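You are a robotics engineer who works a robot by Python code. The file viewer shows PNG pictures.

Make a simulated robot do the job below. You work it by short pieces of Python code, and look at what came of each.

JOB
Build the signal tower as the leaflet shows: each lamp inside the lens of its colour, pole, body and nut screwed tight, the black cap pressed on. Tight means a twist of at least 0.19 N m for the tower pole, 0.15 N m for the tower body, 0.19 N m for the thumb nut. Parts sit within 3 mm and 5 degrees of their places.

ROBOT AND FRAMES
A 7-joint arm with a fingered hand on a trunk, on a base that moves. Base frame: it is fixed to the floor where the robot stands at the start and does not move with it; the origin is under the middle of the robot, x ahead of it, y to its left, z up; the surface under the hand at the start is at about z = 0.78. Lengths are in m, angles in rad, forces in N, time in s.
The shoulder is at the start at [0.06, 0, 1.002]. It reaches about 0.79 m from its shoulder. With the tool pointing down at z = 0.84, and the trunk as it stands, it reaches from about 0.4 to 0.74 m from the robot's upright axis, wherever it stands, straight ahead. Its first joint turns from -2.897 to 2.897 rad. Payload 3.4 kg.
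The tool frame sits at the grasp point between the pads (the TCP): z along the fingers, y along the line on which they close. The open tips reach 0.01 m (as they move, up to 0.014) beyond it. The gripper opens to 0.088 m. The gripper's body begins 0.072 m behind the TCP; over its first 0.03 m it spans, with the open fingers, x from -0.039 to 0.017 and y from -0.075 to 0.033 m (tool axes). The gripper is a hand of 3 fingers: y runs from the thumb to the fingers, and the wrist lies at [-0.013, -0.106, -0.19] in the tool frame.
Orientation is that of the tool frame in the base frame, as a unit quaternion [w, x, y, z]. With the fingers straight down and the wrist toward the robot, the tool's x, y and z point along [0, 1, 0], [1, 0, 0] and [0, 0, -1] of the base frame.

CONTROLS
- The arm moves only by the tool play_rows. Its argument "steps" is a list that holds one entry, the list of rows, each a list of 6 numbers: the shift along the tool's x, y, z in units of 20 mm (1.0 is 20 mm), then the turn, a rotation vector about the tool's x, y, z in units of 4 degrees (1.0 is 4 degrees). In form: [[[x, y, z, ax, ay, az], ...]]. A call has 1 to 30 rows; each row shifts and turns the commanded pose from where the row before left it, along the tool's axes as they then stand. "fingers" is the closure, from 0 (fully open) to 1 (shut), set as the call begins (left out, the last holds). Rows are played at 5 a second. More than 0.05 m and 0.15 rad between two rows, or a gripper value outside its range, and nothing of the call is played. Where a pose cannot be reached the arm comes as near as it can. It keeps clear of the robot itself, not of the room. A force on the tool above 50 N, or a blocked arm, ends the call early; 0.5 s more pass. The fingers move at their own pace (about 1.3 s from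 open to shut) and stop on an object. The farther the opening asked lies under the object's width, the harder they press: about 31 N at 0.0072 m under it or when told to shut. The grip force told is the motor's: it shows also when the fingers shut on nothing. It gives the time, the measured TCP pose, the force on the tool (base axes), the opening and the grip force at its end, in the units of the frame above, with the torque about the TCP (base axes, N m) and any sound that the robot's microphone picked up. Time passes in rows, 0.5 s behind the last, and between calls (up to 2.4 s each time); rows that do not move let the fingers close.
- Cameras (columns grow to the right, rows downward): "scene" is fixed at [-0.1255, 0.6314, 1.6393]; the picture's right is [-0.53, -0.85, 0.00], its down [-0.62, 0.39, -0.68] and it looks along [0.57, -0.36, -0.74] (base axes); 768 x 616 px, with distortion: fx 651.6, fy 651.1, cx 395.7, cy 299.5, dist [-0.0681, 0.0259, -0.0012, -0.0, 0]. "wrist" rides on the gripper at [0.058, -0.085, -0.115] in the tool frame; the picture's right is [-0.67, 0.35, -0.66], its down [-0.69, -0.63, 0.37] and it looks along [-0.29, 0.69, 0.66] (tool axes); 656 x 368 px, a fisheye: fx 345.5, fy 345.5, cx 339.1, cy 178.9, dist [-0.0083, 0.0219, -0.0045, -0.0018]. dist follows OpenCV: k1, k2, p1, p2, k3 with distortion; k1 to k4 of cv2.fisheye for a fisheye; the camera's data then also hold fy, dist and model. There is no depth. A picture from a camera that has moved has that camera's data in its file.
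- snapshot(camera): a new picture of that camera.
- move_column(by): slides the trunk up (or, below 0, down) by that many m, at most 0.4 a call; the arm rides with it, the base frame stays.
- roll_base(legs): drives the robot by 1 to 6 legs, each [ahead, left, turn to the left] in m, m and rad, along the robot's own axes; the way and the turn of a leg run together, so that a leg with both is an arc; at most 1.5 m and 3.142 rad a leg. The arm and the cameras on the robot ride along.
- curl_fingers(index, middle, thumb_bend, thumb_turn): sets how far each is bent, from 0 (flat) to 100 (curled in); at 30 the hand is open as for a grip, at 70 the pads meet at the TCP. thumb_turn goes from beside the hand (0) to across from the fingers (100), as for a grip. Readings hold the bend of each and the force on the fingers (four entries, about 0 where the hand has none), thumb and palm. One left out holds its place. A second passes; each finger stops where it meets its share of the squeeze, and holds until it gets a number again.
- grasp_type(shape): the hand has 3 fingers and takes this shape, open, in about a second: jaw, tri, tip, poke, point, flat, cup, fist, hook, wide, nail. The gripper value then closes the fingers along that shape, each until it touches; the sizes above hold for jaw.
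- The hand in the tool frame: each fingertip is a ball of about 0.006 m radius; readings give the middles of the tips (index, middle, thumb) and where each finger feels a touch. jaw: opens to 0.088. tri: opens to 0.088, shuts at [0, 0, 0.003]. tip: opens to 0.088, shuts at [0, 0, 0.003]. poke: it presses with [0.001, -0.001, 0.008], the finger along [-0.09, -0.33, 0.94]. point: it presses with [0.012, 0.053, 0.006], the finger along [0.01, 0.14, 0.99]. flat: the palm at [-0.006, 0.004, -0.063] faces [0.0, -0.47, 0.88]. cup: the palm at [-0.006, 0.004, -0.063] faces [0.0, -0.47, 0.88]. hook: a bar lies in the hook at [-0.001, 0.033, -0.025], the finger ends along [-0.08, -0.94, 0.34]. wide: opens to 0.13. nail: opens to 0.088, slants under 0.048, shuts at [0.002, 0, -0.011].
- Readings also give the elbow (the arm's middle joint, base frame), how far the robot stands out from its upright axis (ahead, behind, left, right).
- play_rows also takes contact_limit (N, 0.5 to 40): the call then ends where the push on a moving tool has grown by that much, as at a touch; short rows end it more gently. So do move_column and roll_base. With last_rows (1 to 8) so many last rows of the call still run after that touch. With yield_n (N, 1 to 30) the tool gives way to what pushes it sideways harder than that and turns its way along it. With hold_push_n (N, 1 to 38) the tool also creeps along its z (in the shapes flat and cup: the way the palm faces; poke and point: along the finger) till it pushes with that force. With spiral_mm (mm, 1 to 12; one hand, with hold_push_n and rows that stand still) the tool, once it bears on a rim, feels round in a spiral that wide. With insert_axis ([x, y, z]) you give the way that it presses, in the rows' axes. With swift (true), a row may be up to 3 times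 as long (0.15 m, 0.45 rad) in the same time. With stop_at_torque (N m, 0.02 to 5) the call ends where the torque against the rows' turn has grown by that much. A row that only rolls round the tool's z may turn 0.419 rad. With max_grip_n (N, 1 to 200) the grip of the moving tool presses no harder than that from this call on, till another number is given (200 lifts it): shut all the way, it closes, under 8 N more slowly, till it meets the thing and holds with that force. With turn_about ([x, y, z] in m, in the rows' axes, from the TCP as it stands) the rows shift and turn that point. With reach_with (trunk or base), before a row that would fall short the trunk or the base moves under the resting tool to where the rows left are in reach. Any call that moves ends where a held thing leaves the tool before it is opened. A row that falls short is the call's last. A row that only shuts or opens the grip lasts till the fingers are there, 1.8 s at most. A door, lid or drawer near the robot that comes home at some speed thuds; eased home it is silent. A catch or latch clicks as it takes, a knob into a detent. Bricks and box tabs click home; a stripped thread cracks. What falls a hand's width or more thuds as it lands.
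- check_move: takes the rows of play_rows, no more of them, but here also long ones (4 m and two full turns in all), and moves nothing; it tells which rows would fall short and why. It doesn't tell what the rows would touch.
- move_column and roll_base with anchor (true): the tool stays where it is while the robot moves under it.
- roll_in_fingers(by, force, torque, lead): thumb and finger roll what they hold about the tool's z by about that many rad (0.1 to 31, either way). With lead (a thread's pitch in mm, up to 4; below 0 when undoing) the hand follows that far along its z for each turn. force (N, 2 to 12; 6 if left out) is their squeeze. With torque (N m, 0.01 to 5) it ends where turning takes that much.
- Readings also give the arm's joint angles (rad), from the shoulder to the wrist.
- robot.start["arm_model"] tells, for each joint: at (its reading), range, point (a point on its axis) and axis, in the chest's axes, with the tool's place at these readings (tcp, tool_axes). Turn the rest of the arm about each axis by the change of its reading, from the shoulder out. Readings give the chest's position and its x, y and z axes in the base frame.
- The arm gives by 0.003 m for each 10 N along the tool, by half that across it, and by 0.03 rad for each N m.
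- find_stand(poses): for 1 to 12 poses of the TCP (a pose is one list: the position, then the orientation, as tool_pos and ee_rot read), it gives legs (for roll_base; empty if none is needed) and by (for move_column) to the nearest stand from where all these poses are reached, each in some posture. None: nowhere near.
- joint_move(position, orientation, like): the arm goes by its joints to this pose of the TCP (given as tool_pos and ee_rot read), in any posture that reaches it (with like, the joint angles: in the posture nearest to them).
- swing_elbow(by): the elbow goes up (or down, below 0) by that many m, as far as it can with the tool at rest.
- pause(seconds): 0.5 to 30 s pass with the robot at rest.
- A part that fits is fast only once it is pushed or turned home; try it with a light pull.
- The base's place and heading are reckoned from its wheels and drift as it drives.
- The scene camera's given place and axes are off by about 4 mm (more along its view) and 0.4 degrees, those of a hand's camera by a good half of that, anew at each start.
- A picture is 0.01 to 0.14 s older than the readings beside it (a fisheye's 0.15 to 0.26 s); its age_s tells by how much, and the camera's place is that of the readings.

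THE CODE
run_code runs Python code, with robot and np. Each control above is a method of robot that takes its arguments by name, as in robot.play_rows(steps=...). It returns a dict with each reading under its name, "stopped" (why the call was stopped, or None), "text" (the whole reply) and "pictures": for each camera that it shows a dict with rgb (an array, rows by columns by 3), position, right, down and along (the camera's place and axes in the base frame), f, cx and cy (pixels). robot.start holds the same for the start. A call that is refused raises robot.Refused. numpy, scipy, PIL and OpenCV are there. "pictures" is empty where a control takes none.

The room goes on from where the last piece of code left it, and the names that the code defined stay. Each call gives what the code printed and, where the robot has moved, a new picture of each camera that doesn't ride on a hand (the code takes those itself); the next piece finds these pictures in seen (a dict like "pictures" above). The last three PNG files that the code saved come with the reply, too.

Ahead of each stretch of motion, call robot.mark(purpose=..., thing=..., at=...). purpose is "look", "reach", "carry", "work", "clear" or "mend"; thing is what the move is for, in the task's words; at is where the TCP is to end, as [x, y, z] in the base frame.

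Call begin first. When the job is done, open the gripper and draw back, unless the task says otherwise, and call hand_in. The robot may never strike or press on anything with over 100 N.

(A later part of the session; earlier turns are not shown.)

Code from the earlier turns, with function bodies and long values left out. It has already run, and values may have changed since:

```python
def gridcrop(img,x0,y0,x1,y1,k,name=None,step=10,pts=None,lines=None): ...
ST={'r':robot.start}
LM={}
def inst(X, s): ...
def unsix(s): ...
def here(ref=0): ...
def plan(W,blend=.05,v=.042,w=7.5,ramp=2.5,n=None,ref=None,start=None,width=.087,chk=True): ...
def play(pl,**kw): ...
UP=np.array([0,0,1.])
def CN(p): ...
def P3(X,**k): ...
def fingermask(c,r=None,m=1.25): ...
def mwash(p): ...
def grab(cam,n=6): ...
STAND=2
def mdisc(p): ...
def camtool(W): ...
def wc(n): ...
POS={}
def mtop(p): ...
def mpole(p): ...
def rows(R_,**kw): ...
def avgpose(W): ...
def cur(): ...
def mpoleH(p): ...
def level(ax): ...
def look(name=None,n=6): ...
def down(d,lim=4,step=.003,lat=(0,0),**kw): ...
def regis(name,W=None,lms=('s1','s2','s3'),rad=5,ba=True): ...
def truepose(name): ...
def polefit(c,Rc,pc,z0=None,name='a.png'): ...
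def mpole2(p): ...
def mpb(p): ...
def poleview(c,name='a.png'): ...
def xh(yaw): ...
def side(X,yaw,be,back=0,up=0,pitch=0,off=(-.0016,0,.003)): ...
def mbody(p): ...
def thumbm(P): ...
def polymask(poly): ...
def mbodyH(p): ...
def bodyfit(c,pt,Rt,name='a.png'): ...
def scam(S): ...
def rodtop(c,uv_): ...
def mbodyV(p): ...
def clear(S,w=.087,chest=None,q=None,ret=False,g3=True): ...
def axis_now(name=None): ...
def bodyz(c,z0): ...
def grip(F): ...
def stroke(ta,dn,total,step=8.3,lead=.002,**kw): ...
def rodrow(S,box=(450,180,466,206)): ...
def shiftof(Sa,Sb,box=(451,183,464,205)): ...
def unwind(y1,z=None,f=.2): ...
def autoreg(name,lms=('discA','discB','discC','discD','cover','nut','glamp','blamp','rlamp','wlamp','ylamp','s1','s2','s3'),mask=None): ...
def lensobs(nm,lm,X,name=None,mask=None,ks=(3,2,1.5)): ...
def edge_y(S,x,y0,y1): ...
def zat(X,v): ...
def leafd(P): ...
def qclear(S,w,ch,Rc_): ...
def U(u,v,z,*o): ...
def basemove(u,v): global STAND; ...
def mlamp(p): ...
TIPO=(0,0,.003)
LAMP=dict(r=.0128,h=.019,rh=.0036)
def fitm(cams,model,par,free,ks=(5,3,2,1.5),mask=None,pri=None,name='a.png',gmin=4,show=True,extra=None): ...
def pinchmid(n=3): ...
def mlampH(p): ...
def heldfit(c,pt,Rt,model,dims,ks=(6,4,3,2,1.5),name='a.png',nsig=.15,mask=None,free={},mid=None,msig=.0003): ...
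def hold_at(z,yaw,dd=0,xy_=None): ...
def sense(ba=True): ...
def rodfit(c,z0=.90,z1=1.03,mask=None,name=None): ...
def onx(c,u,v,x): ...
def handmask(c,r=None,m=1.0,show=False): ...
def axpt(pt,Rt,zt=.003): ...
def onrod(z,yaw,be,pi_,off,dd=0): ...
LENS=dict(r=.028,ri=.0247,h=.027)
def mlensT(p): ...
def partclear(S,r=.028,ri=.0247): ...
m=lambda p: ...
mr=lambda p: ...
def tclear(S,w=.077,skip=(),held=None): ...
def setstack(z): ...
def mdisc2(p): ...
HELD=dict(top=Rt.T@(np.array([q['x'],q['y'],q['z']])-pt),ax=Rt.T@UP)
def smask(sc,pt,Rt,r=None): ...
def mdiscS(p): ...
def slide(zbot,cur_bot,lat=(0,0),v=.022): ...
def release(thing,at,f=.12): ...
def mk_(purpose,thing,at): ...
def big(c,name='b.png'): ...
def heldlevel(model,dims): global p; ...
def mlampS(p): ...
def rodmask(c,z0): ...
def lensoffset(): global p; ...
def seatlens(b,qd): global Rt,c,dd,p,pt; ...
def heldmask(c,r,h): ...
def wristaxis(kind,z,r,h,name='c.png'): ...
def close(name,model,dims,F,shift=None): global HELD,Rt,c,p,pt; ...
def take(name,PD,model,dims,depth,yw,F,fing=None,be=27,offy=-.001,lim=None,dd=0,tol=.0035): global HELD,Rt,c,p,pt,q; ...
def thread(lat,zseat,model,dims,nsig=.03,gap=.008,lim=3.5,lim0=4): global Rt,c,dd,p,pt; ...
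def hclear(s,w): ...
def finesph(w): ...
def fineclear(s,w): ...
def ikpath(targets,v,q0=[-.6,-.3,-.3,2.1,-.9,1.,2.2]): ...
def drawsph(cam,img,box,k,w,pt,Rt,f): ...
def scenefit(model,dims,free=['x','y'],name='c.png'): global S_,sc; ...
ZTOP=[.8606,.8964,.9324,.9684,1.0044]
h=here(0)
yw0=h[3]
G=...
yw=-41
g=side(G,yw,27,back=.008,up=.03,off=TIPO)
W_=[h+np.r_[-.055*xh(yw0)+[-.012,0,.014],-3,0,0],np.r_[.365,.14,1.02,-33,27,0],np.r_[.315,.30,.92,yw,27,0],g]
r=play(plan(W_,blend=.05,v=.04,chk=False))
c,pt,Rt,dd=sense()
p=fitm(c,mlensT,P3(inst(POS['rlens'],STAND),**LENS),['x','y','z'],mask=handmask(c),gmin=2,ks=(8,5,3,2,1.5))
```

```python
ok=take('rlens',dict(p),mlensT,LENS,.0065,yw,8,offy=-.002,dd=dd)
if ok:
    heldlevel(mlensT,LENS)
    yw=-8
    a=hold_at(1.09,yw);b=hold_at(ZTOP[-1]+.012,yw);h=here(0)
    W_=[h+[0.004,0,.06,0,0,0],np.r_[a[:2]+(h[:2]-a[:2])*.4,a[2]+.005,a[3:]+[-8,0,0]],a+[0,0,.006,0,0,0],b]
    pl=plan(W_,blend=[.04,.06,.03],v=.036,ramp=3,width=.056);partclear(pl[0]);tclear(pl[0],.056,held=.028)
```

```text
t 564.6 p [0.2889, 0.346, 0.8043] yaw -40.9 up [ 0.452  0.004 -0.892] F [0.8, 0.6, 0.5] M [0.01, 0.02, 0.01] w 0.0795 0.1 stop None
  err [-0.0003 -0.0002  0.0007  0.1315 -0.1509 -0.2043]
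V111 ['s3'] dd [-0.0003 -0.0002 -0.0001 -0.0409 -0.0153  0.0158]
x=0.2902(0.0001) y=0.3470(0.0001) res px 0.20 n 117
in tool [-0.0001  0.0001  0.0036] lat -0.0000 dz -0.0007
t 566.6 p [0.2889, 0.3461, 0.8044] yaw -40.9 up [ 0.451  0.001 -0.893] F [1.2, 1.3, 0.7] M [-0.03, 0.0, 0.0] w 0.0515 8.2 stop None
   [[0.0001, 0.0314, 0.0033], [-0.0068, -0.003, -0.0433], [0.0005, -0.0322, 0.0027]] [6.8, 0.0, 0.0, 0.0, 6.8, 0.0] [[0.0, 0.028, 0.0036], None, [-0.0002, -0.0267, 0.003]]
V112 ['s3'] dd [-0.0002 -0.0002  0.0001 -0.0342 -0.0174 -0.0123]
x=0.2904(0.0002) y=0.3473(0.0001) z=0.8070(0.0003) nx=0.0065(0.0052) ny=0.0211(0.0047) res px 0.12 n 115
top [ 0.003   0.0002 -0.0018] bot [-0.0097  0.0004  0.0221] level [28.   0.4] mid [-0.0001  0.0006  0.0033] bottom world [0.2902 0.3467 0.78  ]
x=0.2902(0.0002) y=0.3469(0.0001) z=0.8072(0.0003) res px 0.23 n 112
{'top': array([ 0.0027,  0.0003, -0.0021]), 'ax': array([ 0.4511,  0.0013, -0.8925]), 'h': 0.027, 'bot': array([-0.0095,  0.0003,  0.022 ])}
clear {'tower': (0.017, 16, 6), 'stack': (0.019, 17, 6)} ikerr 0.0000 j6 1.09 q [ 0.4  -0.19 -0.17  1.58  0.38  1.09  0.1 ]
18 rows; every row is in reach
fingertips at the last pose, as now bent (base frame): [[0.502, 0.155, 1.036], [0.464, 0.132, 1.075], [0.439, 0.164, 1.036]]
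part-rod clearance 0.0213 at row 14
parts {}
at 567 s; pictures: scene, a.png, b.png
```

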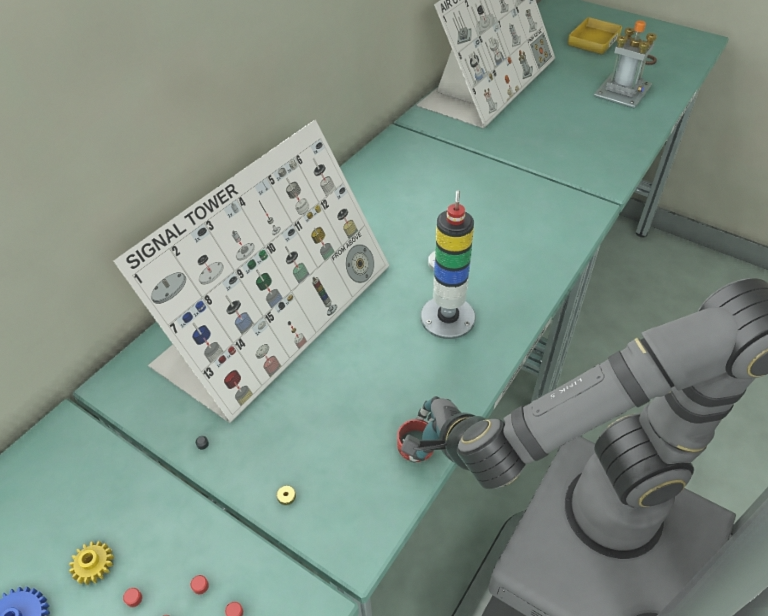

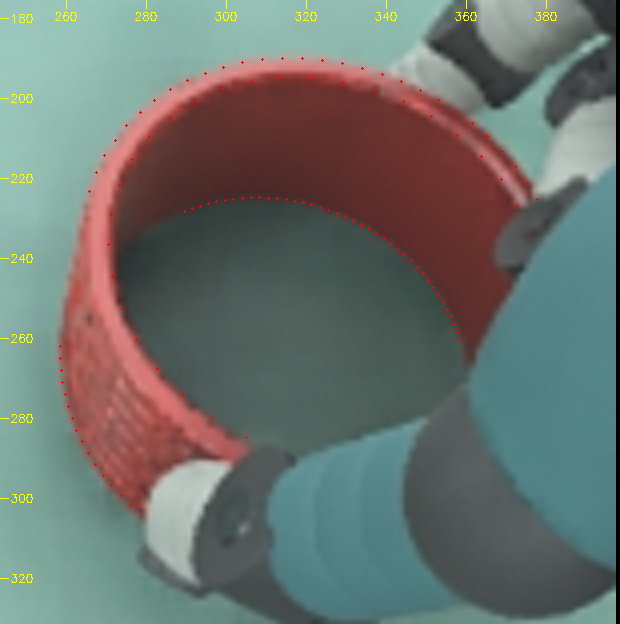

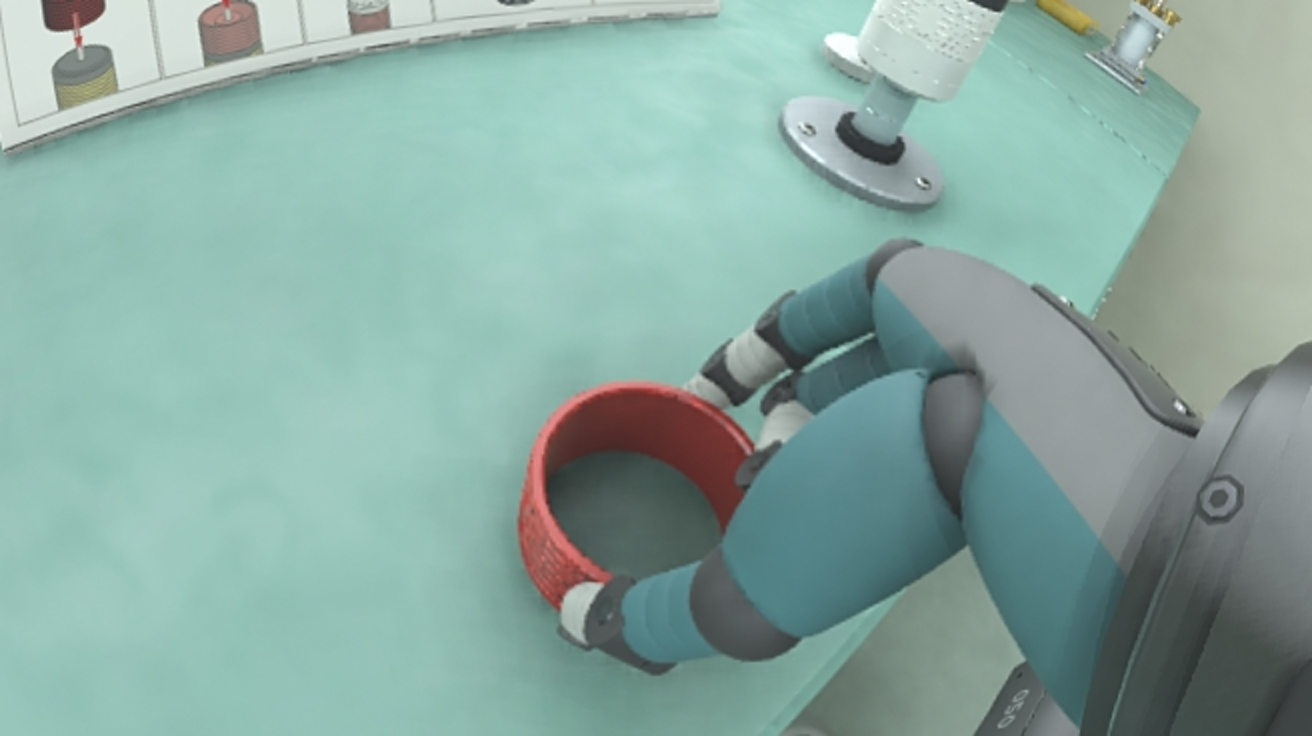

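```python
mk_('carry','red lens',hold_at(ZTOP[-1]-.003,yw))
r=play(pl);print(r['joint angles'])
c,pt,Rt,dd=sense()
def lensoffset():
    global p
    hm=handmask(c);rm=rodmask(c,ZTOP[-1]+.019);mk=lambda P:hm(P)|rm(P)
    p=heldfit(c,pt,Rt,mlensT,dict(LENS),mask=mk,nsig=.03)
    X=inst(LM['stud'],STAND);z=ZTOP[-1]
    m=lambda p:[(CN(p)[0],UP,.028,0,(130,225))]+[('line',np.r_[p['x'],p['y'],z+.024],np.r_[p['x'],p['y'],1.054],.003,s) for s in (1,-1)]
    q=fitm(c,m,P3([X[0],X[1],z-.003]),['x','y'],ks=(3,2,1.5),mask=hm,gmin=2,name='c.png')
    b=pt+Rt@HELD['bot'];print('axis',X,'lens-axis',(b-X)[:2].round(4),'lens-disc',(b[:2]-[q['x'],q['y']]).round(4));big(c);return b,np.array([q['x'],q['y']])
b,qd=lensoffset()
```

```text
t 570.8 p [0.4697, 0.1586, 1.0383] yaw -7.9 up [ 0.457 -0.001 -0.889] F [0.1, 0.2, 0.2] M [0.02, 0.0, 0.03] w 0.0504 8.0 stop None
  err [-0.0008 -0.0002 -0.002   0.0915  0.4067  0.1542]
[-1.136, -0.747, -0.948, 1.588, -0.709, 1.189, 0.796]
V113 ['s1'] dd [-0.0005  0.0001 -0.0002  0.0059 -0.0006  0.0697]
x=0.4703(0.0003) y=0.1597(0.0001) z=1.0427(0.0003) nx=-0.0166(0.0052) ny=0.0074(0.0058) res px 0.21 n 106
top [ 0.0035 -0.     -0.0026] bot [-0.009   0.0004  0.0214] level [27.5  1. ] mid [-0.0001  0.0006  0.003 ] bottom world [0.4707 0.1595 1.0157]
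x=0.4701(0.0001) y=0.1603(0.0001) res px 0.21 n 80
axis [0.471  0.1602 0.8065] lens-axis [-0.0002 -0.0007] lens-disc [ 0.0007 -0.0007]
at 571 s; pictures: scene, a.png, c.png, b.png
```

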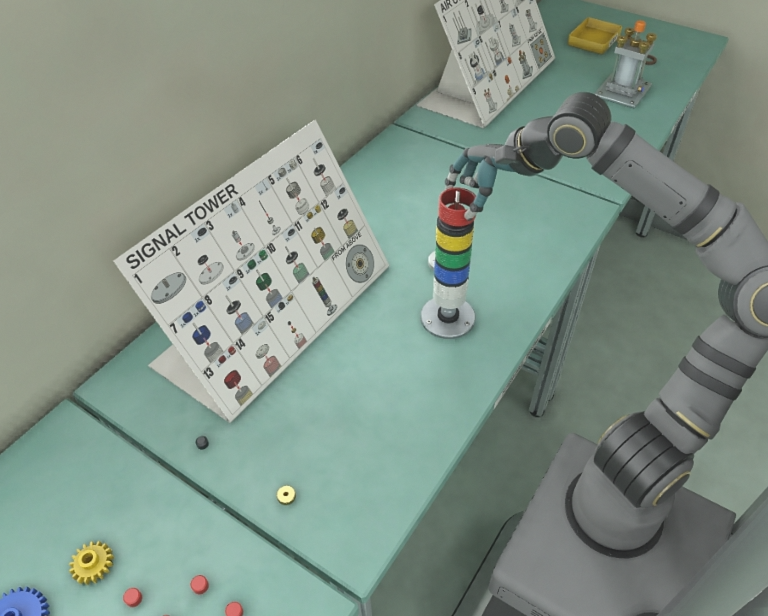

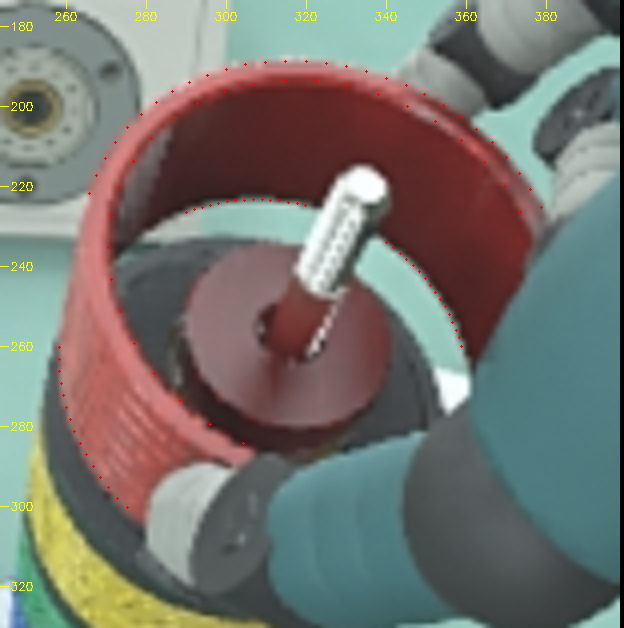

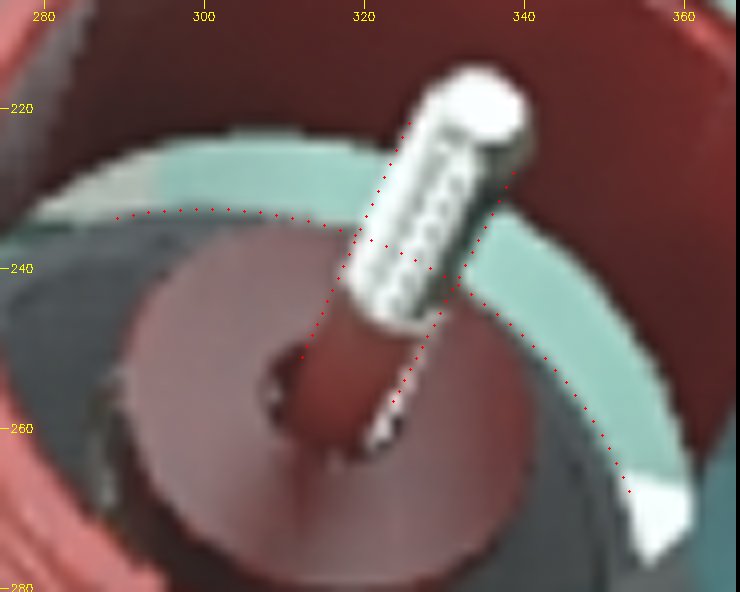

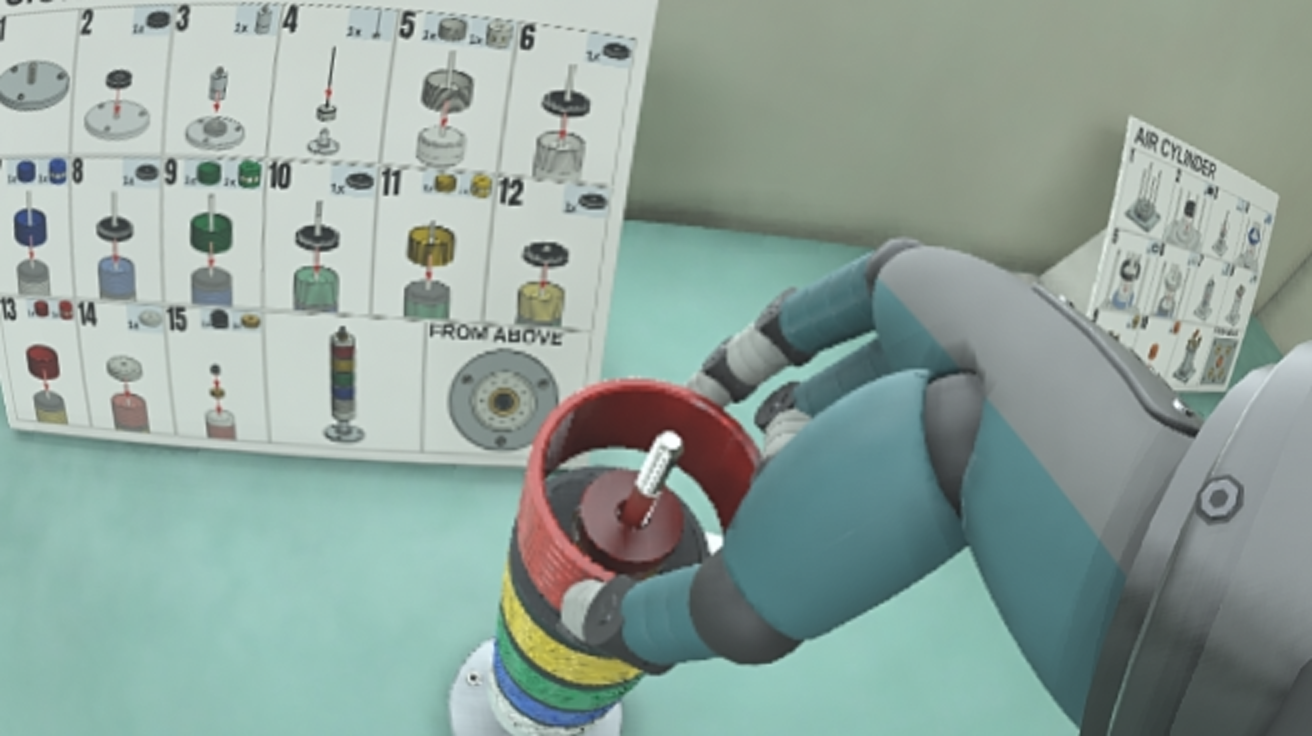

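```python
seatlens(b,qd+[.0003,0])
setstack(1.029);h=here(0);yw0=h[3]
for yw in(10,20,30):
    G=inst(LM['cover'],STAND);G[2]=.788
    g=side(G,yw,27,back=.006,up=.028,off=TIPO)
    W_=[h+np.r_[-.085*xh(yw0)+[0.005,0,.03],3,0,0],np.r_[.545,.03,.97,yw,27,0],g+[0,-.008,.04,0,0,0],g]
    print(yw);pl=plan(W_+[side(G,yw,27,off=TIPO)],blend=.05,v=.04,width=.077);clear(pl[0][2:],.077)
```

```text
t 573.1 p [0.4711, 0.1584, 1.025] yaw -8.1 up [ 0.457 -0.002 -0.889] F [0.3, -0.1, 1.6] M [-0.01, 0.0, -0.01] w 0.0496 8.1 stop stopped in row 8: the force on the tool changed by as much as was asked; the commanded pose now lies on the row's line, as far along as the tool got
  err [ 0.0019 -0.0003  0.0047 -0.1253  0.0112  0.0242]
sank 0.0136 of 0.0143
V114 ['s1'] dd [ 0.0002 -0.0001  0.0001 -0.0042 -0.003  -0.0348]
x=0.4720(0.0001) y=0.1605(0.0001) res px 0.33 n 67
top z 1.028686593489137 expected 1.0287
10
clear {'leaf': (0.076, 12, 6), 'tower': (0.03, 0, 4), 'stack': (0.01, 0, 9)} ikerr 0.0123 j6 1.06 q [-1.54 -1.47 -1.36  1.5  -1.19  1.06  0.29]
13 rows; every row is in reach
fingertips at the last pose, as now bent (base frame): [[0.617, 0.095, 0.788], [0.59, 0.06, 0.831], [0.554, 0.083, 0.788]]
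clear {'leaf': (0.076, 10, 6), 'tower': (0.069, 0, 9), 'stack': (0.039, 10, 10)} ikerr 0.0112 j6 1.06 q [-1.54 -1.47 -1.36  1.5  -1.19  1.06  0.29]
20
clear {'leaf': (0.068, 12, 6), 'tower': (0.03, 0, 4), 'stack': (0.01, 0, 9)} ikerr 0.0223 j6 1.15 q [-1.62 -1.47 -1.37  1.35 -1.06  1.15  0.04]
13 rows; every row is in reach
fingertips at the last pose, as now bent (base frame): [[0.616, 0.1, 0.787], [0.595, 0.061, 0.831], [0.556, 0.078, 0.788]]
clear {'leaf': (0.068, 10, 6), 'tower': (0.071, 0, 9), 'stack': (0.05, 0, 9)} ikerr 0.0215 j6 1.15 q [-1.62 -1.47 -1.37  1.35 -1.06  1.15  0.04]
30
clear {'leaf': (0.061, 13, 6), 'tower': (0.03, 0, 4), 'stack': (0.01, 0, 9)} ikerr 0.0387 j6 1.21 q [-1.72 -1.47 -1.36  1.18 -0.98  1.29 -0.19]
14 rows; every row is in reach
fingertips at the last pose, as now bent (base frame): [[0.614, 0.105, 0.787], [0.6, 0.063, 0.831], [0.558, 0.073, 0.788]]
clear {'leaf': (0.061, 11, 6), 'tower': (0.072, 0, 9), 'stack': (0.052, 0, 9)} ikerr 0.0380 j6 1.29 q [-1.72 -1.47 -1.36  1.18 -0.98  1.29 -0.19]
at 573 s; pictures: scene, a.png, c.png
```

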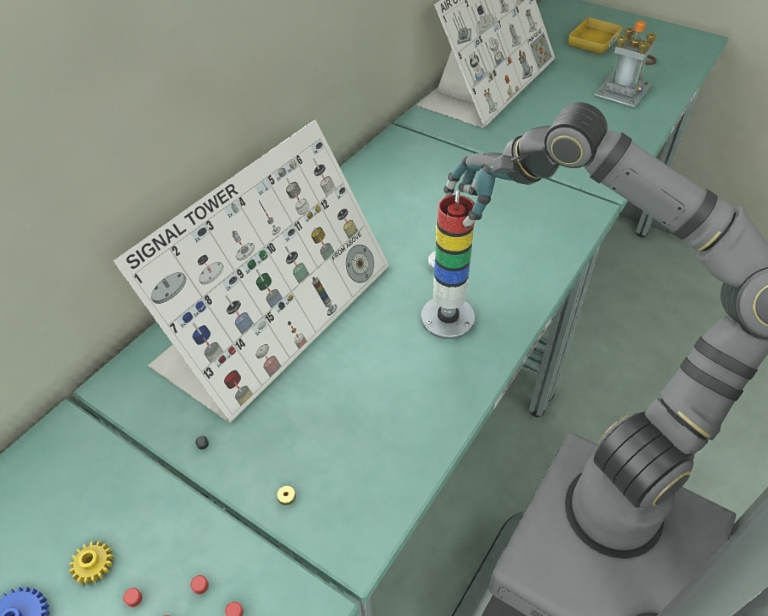

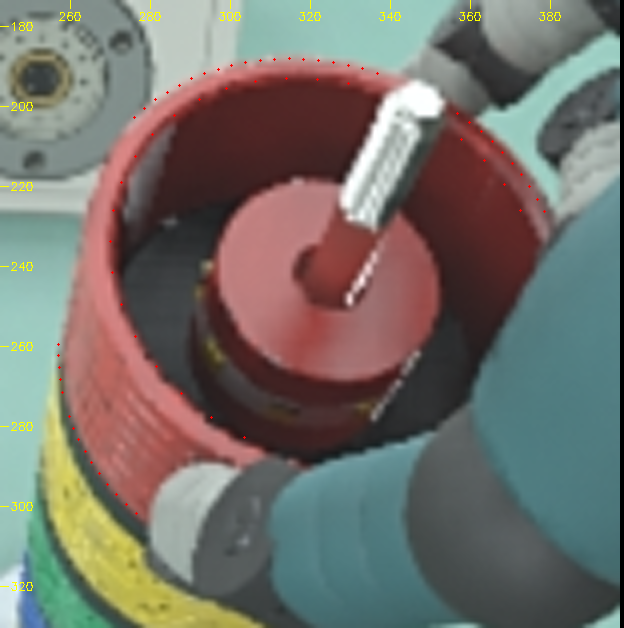

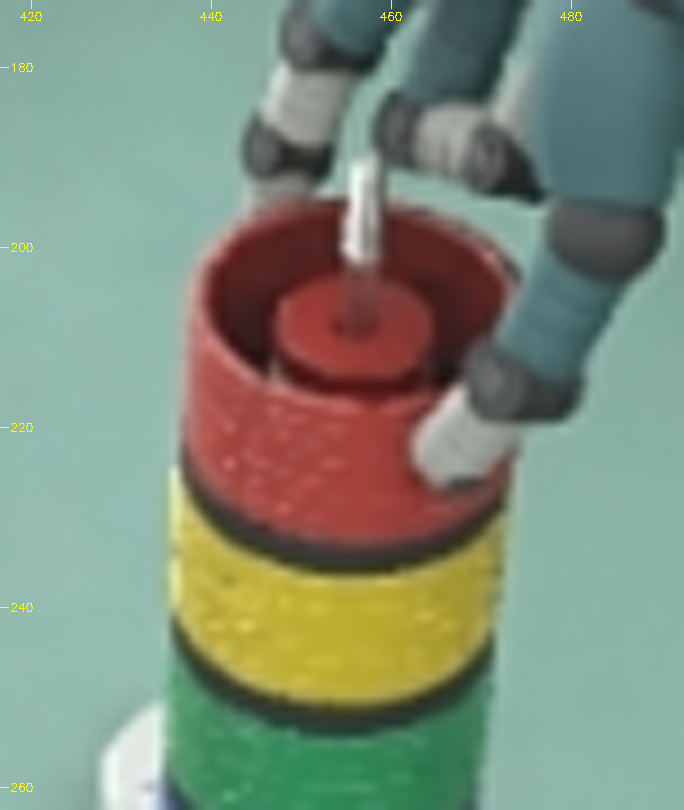

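```python
print(ST['r']['elbow'])
yw=12
g=side(G,yw,27,back=.006,up=.028,off=TIPO)
W_=[h+np.r_[-.085*xh(yw0)+[0.005,0,.03],3,0,0],np.r_[.55,.03,.97,yw,27,0],g+[0,-.008,.04,0,0,0],g]
pl=plan(W_+[side(G,yw,27,off=TIPO)],blend=.05,v=.04,width=.077)
release('red lens',W_[0])
mk_('reach','white cover',side(G,yw,27,off=TIPO))
r=play(plan(W_,blend=.05,v=.038,chk=False));print(r['joint angles'],r['elbow'])
c,pt,Rt,dd=sense()
def mcover(p):
    C,N=CN(p);N=N/np.linalg.norm(N)
    return [(C,N,p['r'],-p['hs'],(70,125)),(C,N,p['r'],-p['hs'],(235,290)),(C,N,p['r'],-p['h'],(-60,60)),(C,N,p['r'],-p['hs'],(-50,50)),(C,N,p['rs'],0,(-70,70)),(C,N,p['rh'],0,'all')]
COVER=dict(r=.028,h=.0115,hs=.0035,rs=.0245,rh=.0038)
p=fitm(c,mcover,P3(inst(LM['cover'],STAND),**COVER),['x','y'],mask=handmask(c),gmin=1.5);print(inst(LM['cover'],STAND))
big(c)
```

```text
[0.0943, -0.0426, 1.0547]
clear {'leaf': (0.075, 12, 6), 'tower': (0.03, 0, 4), 'stack': (0.01, 0, 9)} ikerr 0.0153 j6 1.07 q [-1.55 -1.47 -1.37  1.48 -1.16  1.07  0.24]
13 rows; every row is in reach
fingertips at the last pose, as now bent (base frame): [[0.617, 0.096, 0.787], [0.591, 0.06, 0.831], [0.555, 0.082, 0.788]]
t 574.5 p [0.4693, 0.1593, 1.0235] yaw -8.0 up [ 0.457 -0.002 -0.889] F [0.3, -0.7, -0.5] M [0.01, 0.03, 0.0] w 0.0767 0.1 stop None
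t 577.6 p [0.5895, 0.0809, 0.8205] yaw 11.9 up [ 0.456 -0.002 -0.89 ] F [-0.8, 0.2, 0.1] M [0.0, -0.02, 0.03] w 0.0767 0.1 stop None
  err [ 0.0007 -0.001   0.0018 -0.1147  0.1387  0.1367]
[-1.55, -1.223, -1.531, 1.4, -0.829, 0.99, 0.112] [0.2019, -0.0838, 0.9441]
V115 ['s2'] dd [-0.0003  0.0004  0.0001  0.008   0.03    0.0125]
x=0.5867(0.0001) y=0.0894(0.0001) res px 0.19 n 163
[0.5872 0.0892 0.7941]
at 578 s; pictures: scene, a.png, b.png
```

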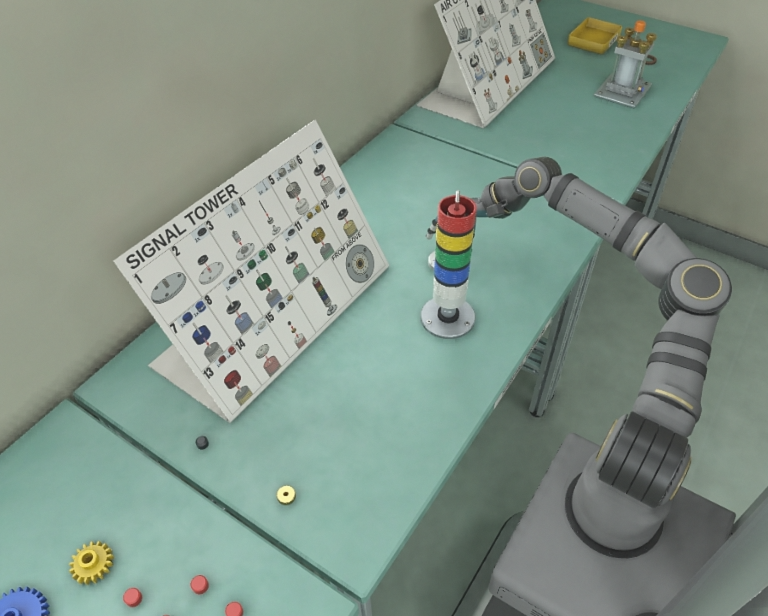

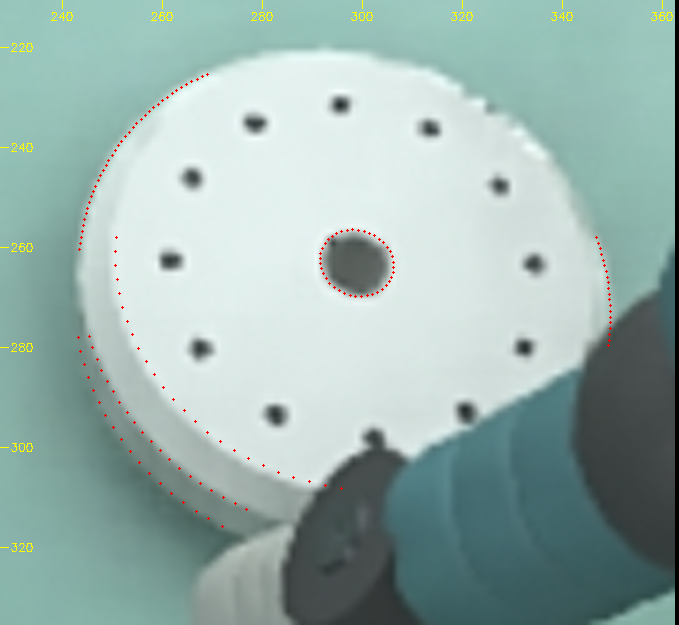

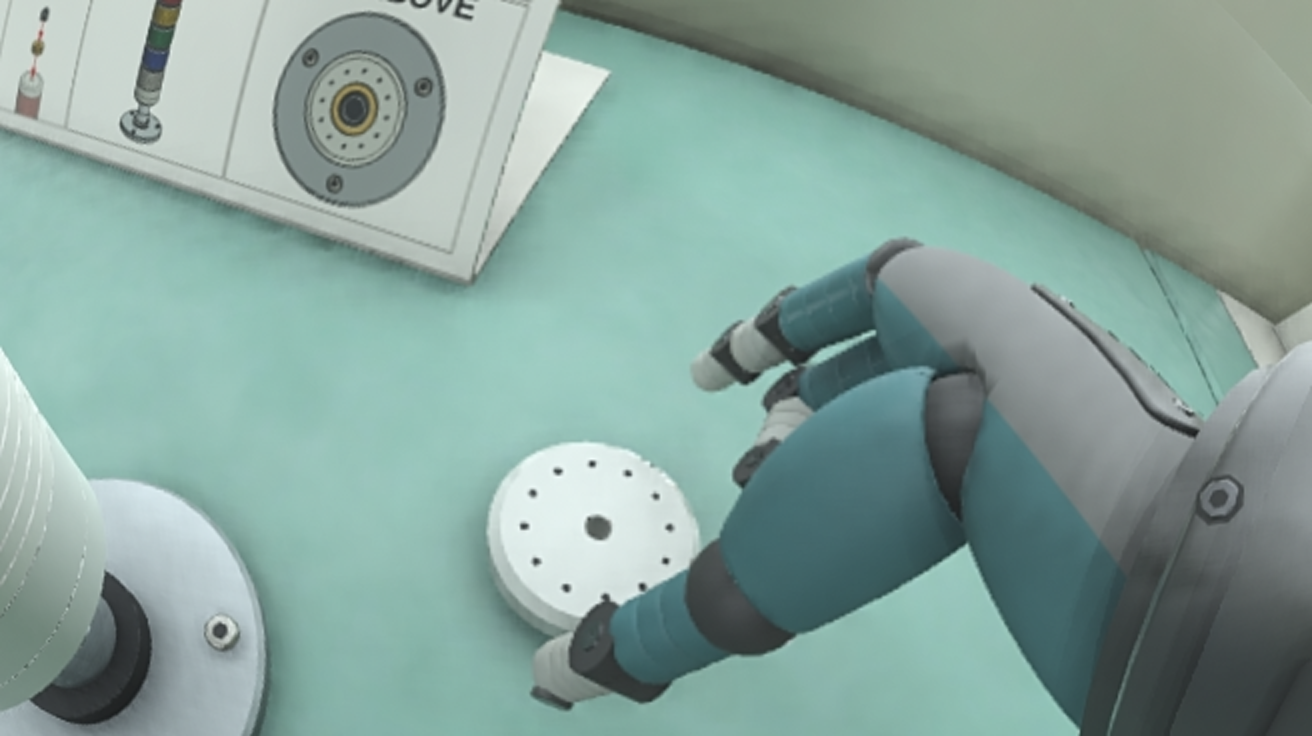

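```python
def mcover(p):
    C,N=CN(p);N=N/np.linalg.norm(N)
    return [(C,N,p['r'],-p['hs'],(75,140)),(C,N,p['r'],-p['hs'],(220,285)),(C,N,p['r'],-p['h'],(-60,60)),(C,N,p['r'],-p['hs'],(-50,50)),(C,N,p['rs'],0,(-70,70)),(C,N,p['rh'],0,'all')]
p2=fitm(c,mcover,p,['x','y','h','hs','rs','rh','r'],ks=(2,1.5,1.2),mask=handmask(c),gmin=1.5,name='c.png')
COVER={k:float(p2[k]) for k in COVER}
ok=take('cover',dict(p2),mcover,COVER,.006,yw,12,offy=-.002,lim=2.5,dd=dd)
if ok:
    heldlevel(mcover,COVER)
    yw=-15
    a=hold_at(1.069,yw);h=here(0)
    W_=[h+[0.0,-.003,.06,0,0,0],np.r_[h[:2]+[-.025,0],a[2]-.01,a[3:]+[14,0,0]],a+[0.01,-.005,.022,0,0,0],a]
    pl=plan(W_,blend=[.04,.05,.02],v=.036,ramp=3,width=.056);partclear(pl[0],.028,.004)
    X=inst(LM['stud'],STAND)
    for k,s in enumerate(pl[0]):
        pp,R=unsix(s);bb=pp+R@HELD['bot'];print(k,fineclear(s,.052),'d %.3f z %.3f'%(np.linalg.norm(bb[:2]-X[:2]),bb[2]))
```

```text
x=0.5865(0.0001) y=0.0894(0.0001) h=0.0115(0.0005) hs=0.0030(0.0002) rs=0.0249(0.0001) rh=0.0034(0.0001) r=0.0279(0.0001) res px 0.08 n 168
t 579.5 p [0.5892, 0.0886, 0.7901] yaw 12.0 up [ 0.454 -0.002 -0.891] F [0.4, 0.0, -0.2] M [-0.02, 0.04, 0.03] w 0.0767 0.0 stop None
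  err [ 0.0008 -0.0002 -0.0008 -0.0324 -0.031   0.1199]
V116 ['s2'] dd [-0.0003 -0.     -0.      0.009   0.002   0.0181]
x=0.5865(0.0000) y=0.0894(0.0001) res px 0.09 n 150
in tool [-0.0004 -0.0026  0.0028] lat -0.0007 dz -0.0001
t 581.5 p [0.5892, 0.0886, 0.7903] yaw 12.0 up [ 0.455 -0.001 -0.891] F [0.3, 0.3, -0.5] M [0.01, -0.04, 0.01] w 0.0508 11.7 stop None
   [[-0.0008, 0.0296, 0.0027], [-0.0074, -0.003, -0.0456], [0.0001, -0.0333, 0.0026]] [11.3, 0.0, 0.0, 0.0, 11.5, 0.1] [[-0.0005, 0.026, 0.0045], None, [0.0012, -0.0298, 0.0026]]
V117 ['s2'] dd [-0.0002  0.0005  0.0002  0.0053  0.0349  0.005 ]
x=0.5867(0.0002) y=0.0898(0.0001) z=0.7940(0.0004) nx=-0.0100(0.0076) ny=-0.0122(0.0081) res px 0.11 n 141
top [ 0.0031 -0.0022 -0.0021] bot [-0.002  -0.002   0.0082] level [26.4  0.8] mid [ 0.0004 -0.0019  0.0036] bottom world [0.5868 0.0899 0.7825]
x=0.5866(0.0002) y=0.0898(0.0001) z=0.7944(0.0003) res px 0.13 n 138
{'top': array([ 0.0033, -0.0023, -0.0024]), 'ax': array([ 0.4541, -0.0012, -0.891 ]), 'h': 0.011516390292488049, 'bot': array([-0.0019, -0.0023,  0.0079])}
clear {'leaf': (0.079, 0, 6), 'tower': (0.026, 13, 9), 'stack': (0.032, 13, 9)} ikerr 0.0025 j6 1.06 q [-1.95 -1.24 -0.5   1.44 -1.75  1.96  1.12]
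14 rows; every row is in reach
fingertips at the last pose, as now bent (base frame): [[0.499, 0.151, 1.073], [0.461, 0.133, 1.114], [0.44, 0.168, 1.073]]
part-rod clearance 0.0120 at row 12
0 stack 0.045(35) rod 0.070(35) plate 0.058 leaf 0.079(0) d 0.135 z 0.793
1 stack 0.046(35) rod 0.071(35) plate 0.064 leaf 0.086(0) d 0.136 z 0.814
2 stack 0.045(35) rod 0.070(35) plate 0.081 leaf 0.098(0) d 0.135 z 0.846
3 stack 0.042(35) rod 0.067(35) plate 0.105 leaf 0.112(0) d 0.133 z 0.879
4 stack 0.046(35) rod 0.063(35) plate 0.132 leaf 0.128(0) d 0.129 z 0.913
5 stack 0.064(35) rod 0.066(35) plate 0.162 leaf 0.144(0) d 0.126 z 0.946
6 stack 0.066(16) rod 0.082(35) plate 0.192 leaf 0.162(0) d 0.123 z 0.979
7 stack 0.062(16) rod 0.087(16) plate 0.224 leaf 0.179(0) d 0.119 z 1.013
8 stack 0.055(16) rod 0.076(16) plate 0.253 leaf 0.198(0) d 0.109 z 1.045
9 stack 0.047(16) rod 0.053(16) plate 0.274 leaf 0.215(0) d 0.084 z 1.067
10 stack 0.046(16) rod 0.030(16) plate 0.284 leaf 0.232(0) d 0.053 z 1.078
11 stack 0.055(16) rod 0.028(16) plate 0.293 leaf 0.249(0) d 0.022 z 1.087
12 stack 0.046(16) rod 0.026(16) plate 0.284 leaf 0.253(0) d 0.005 z 1.077
13 stack 0.037(16) rod 0.024(16) plate 0.275 leaf 0.252(0) d 0.000 z 1.069
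at 582 s; pictures: scene, c.png, a.png, b.png
```

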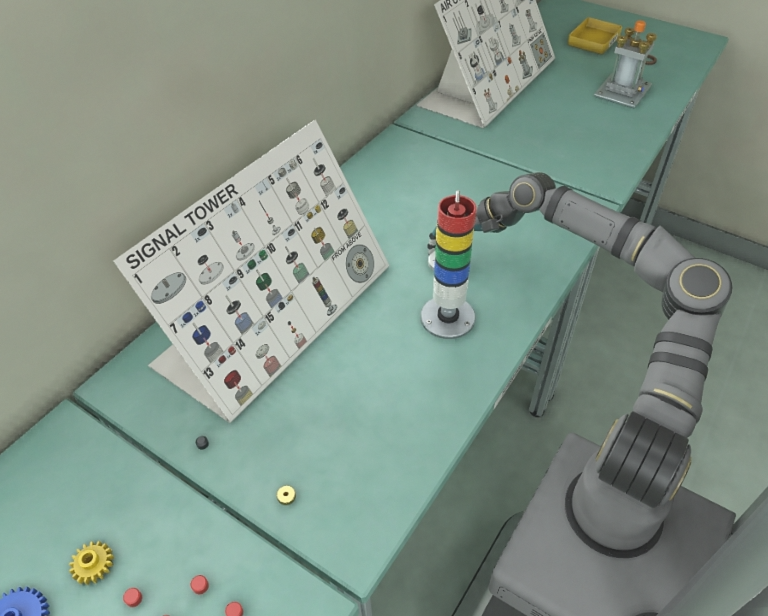

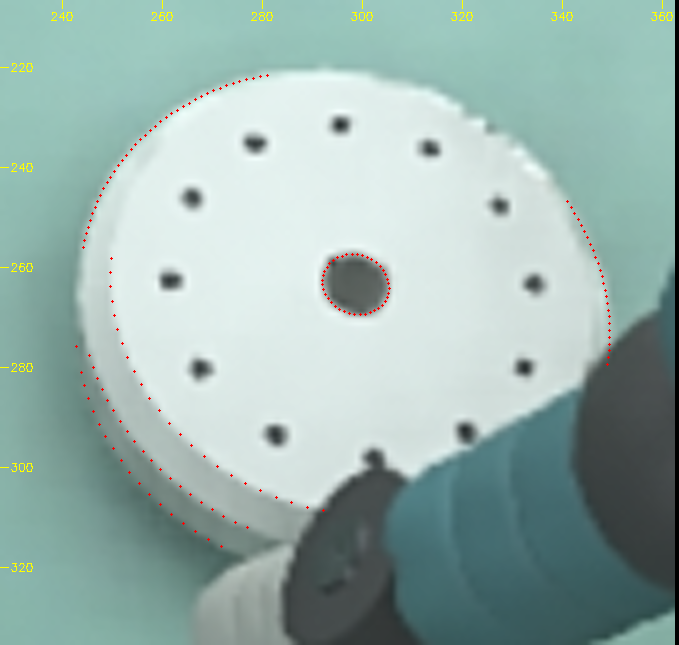

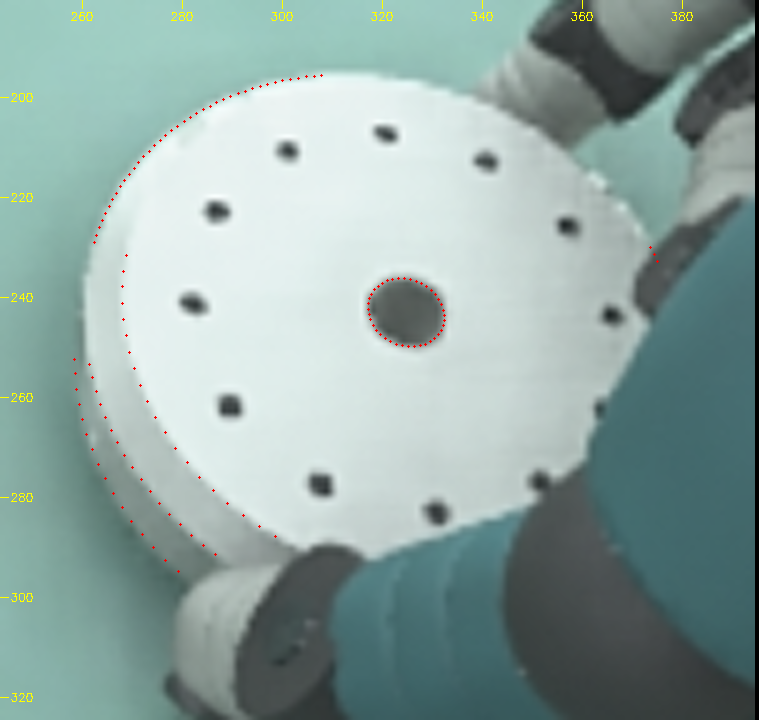

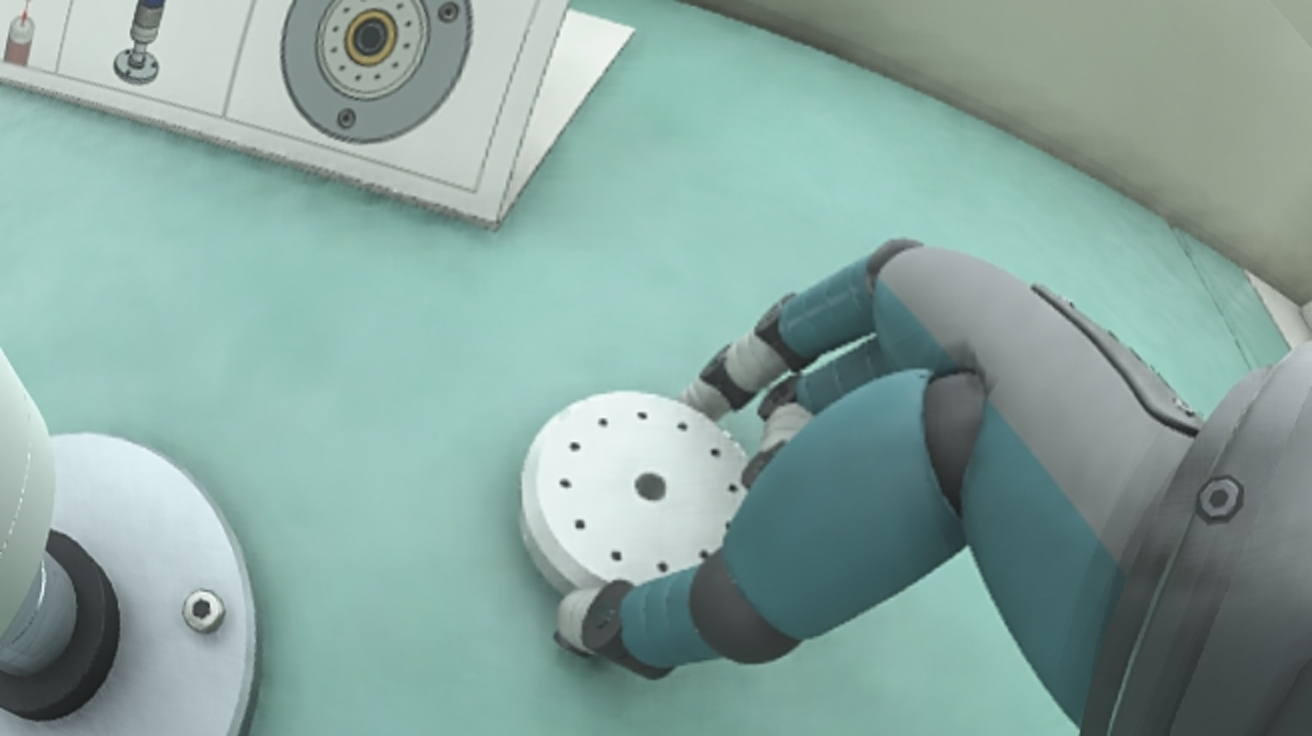

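```python
mk_('carry','white cover',hold_at(1.029,yw))
r=play(pl);print(r['joint angles'],r['elbow'])
c,pt,Rt,dd=sense()
p=heldfit(c,pt,Rt,mcover,dict(COVER),ks=(4,3,2,1.5),nsig=.03)
es,ew=scenefit(mdiscS,COVER,name='b.png');print(es,ew)
e=wristaxis('lens',1.0288,.028,.0115)
```

```text
t 584.9 p [0.4709, 0.1577, 1.076] yaw -14.9 up [ 0.451  0.007 -0.892] F [0.1, 0.8, 0.1] M [-0.01, 0.03, -0.02] w 0.0495 12.0 stop None
  err [-0.0017 -0.0003 -0.0009  0.1328 -0.1698 -0.45  ]
[-1.044, -0.56, -0.942, 1.45, -0.579, 1.218, 0.808] [0.0878, 0.0009, 1.0844]
V118 ['s1'] dd [ 0.0003 -0.0001  0.0001 -0.0045 -0.0048 -0.041 ]
x=0.4698(0.0002) y=0.1596(0.0001) z=1.0793(0.0003) nx=-0.0123(0.0069) ny=-0.0033(0.0084) res px 0.12 n 140
top [ 0.0028 -0.002  -0.0024] bot [-0.0023 -0.0019  0.0079] level [26.5  0.3] mid [ 0.0003 -0.0018  0.0036] bottom world [0.47   0.1596 1.0678]
x=0.4697(0.0002) y=0.1595(0.0002) res px 0.13 n 126
offset scene lat -0.0008 along -0.0003 | wrist lat -0.0012 along -0.0002 z 1.0678
[-0.0007 -0.0004] [-0.0009 -0.0008]
x=0.4702(0.0004) y=0.1606(0.0003) res px 0.21 n 13
held - tower (wrist) [-0.0003 -0.001 ]
at 585 s; pictures: scene, a.png, b.png, c.png
```

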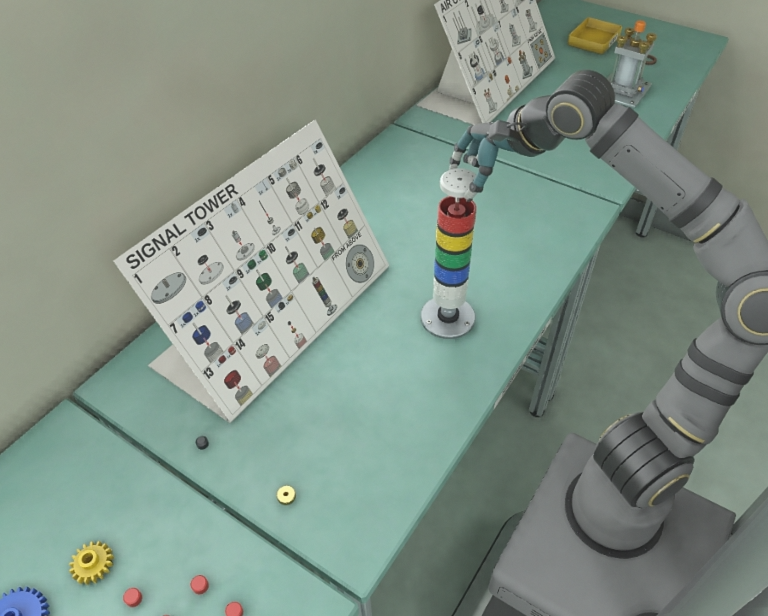

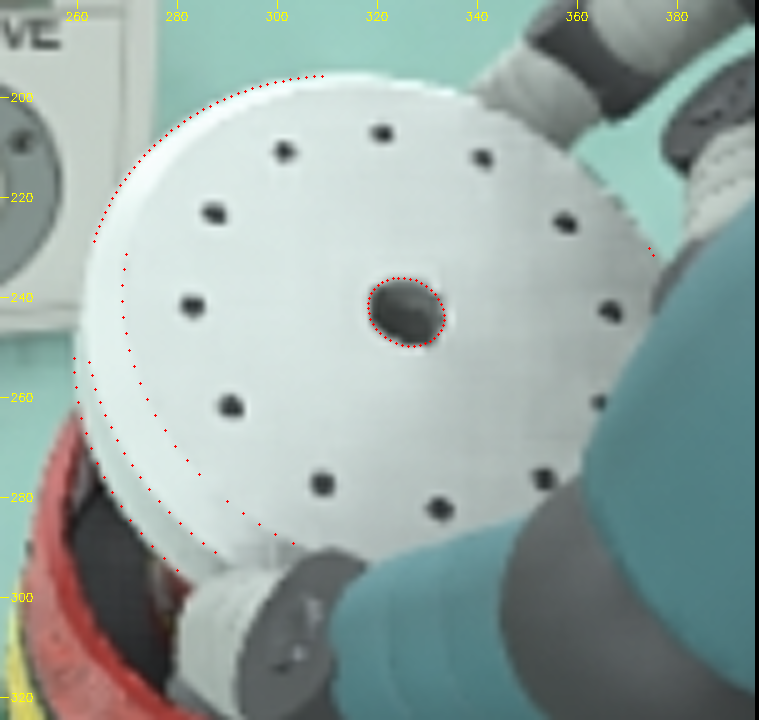

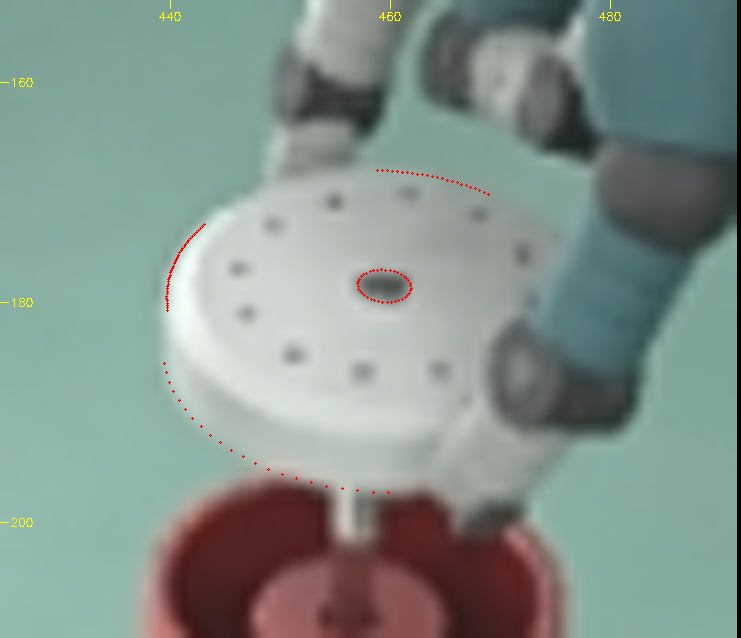

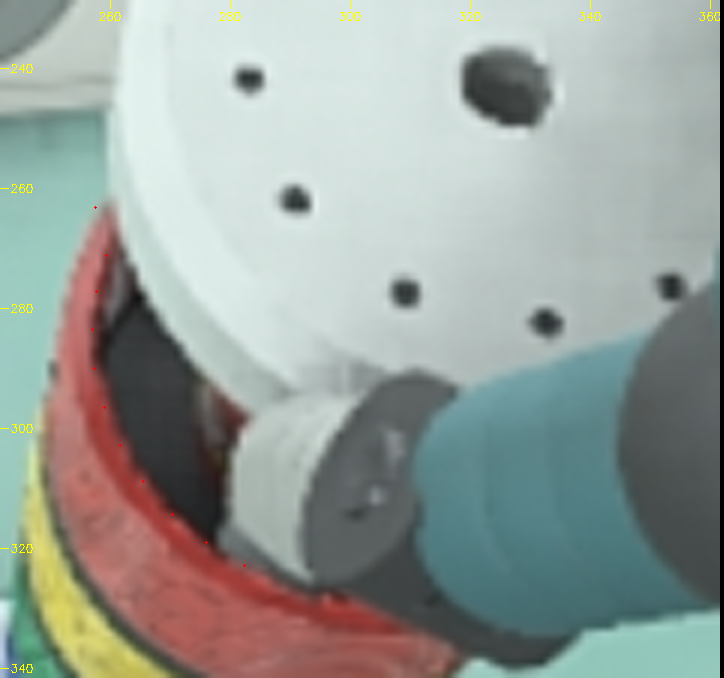

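```python
zb=(pt+Rt@HELD['bot'])[2];z0=here(0)[2]
r=down(zb-1.029+.005,lim=4,lat=(.001,.0004));print('bottom',zb-(z0-here(0)[2]))
c,pt,Rt,dd=sense();hm=handmask(c);rm=rodmask(c,1.042)
p=heldfit(c,pt,Rt,mcover,dict(COVER),ks=(4,3,2,1.5),nsig=.03,mask=lambda P:hm(P)|rm(P));big(c)
S_=grab('scene',6);gridcrop(S_['rgb'],420,165,495,255,9,'c.png',step=20);
```

```text
t 588.7 p [0.4721, 0.159, 1.0373] yaw -14.9 up [ 0.451  0.007 -0.892] F [0.3, -0.5, 2.1] M [0.03, -0.04, 0.03] w 0.0492 12.4 stop stopped in row 16: the force on the tool changed by as much as was asked; the commanded pose now lies on the row's line, as far along as the tool got
  err [-0.0005  0.001   0.0051 -0.0391  0.0198 -0.007 ]
bottom 1.0291378074324464
V119 ['s1'] dd [ 0.      0.0002 -0.      0.0067  0.0293  0.0068]
x=0.4712(0.0003) y=0.1609(0.0001) z=1.0416(0.0005) nx=-0.0128(0.0072) ny=-0.0055(0.0123) res px 0.11 n 101
top [ 0.0035 -0.0019 -0.003 ] bot [-0.0016 -0.0018  0.0073] level [26.3  0.3] mid [ 0.0003 -0.0017  0.0036] bottom world [0.4713 0.161  1.0301]
at 589 s; pictures: scene, a.png, b.png, c.png
```

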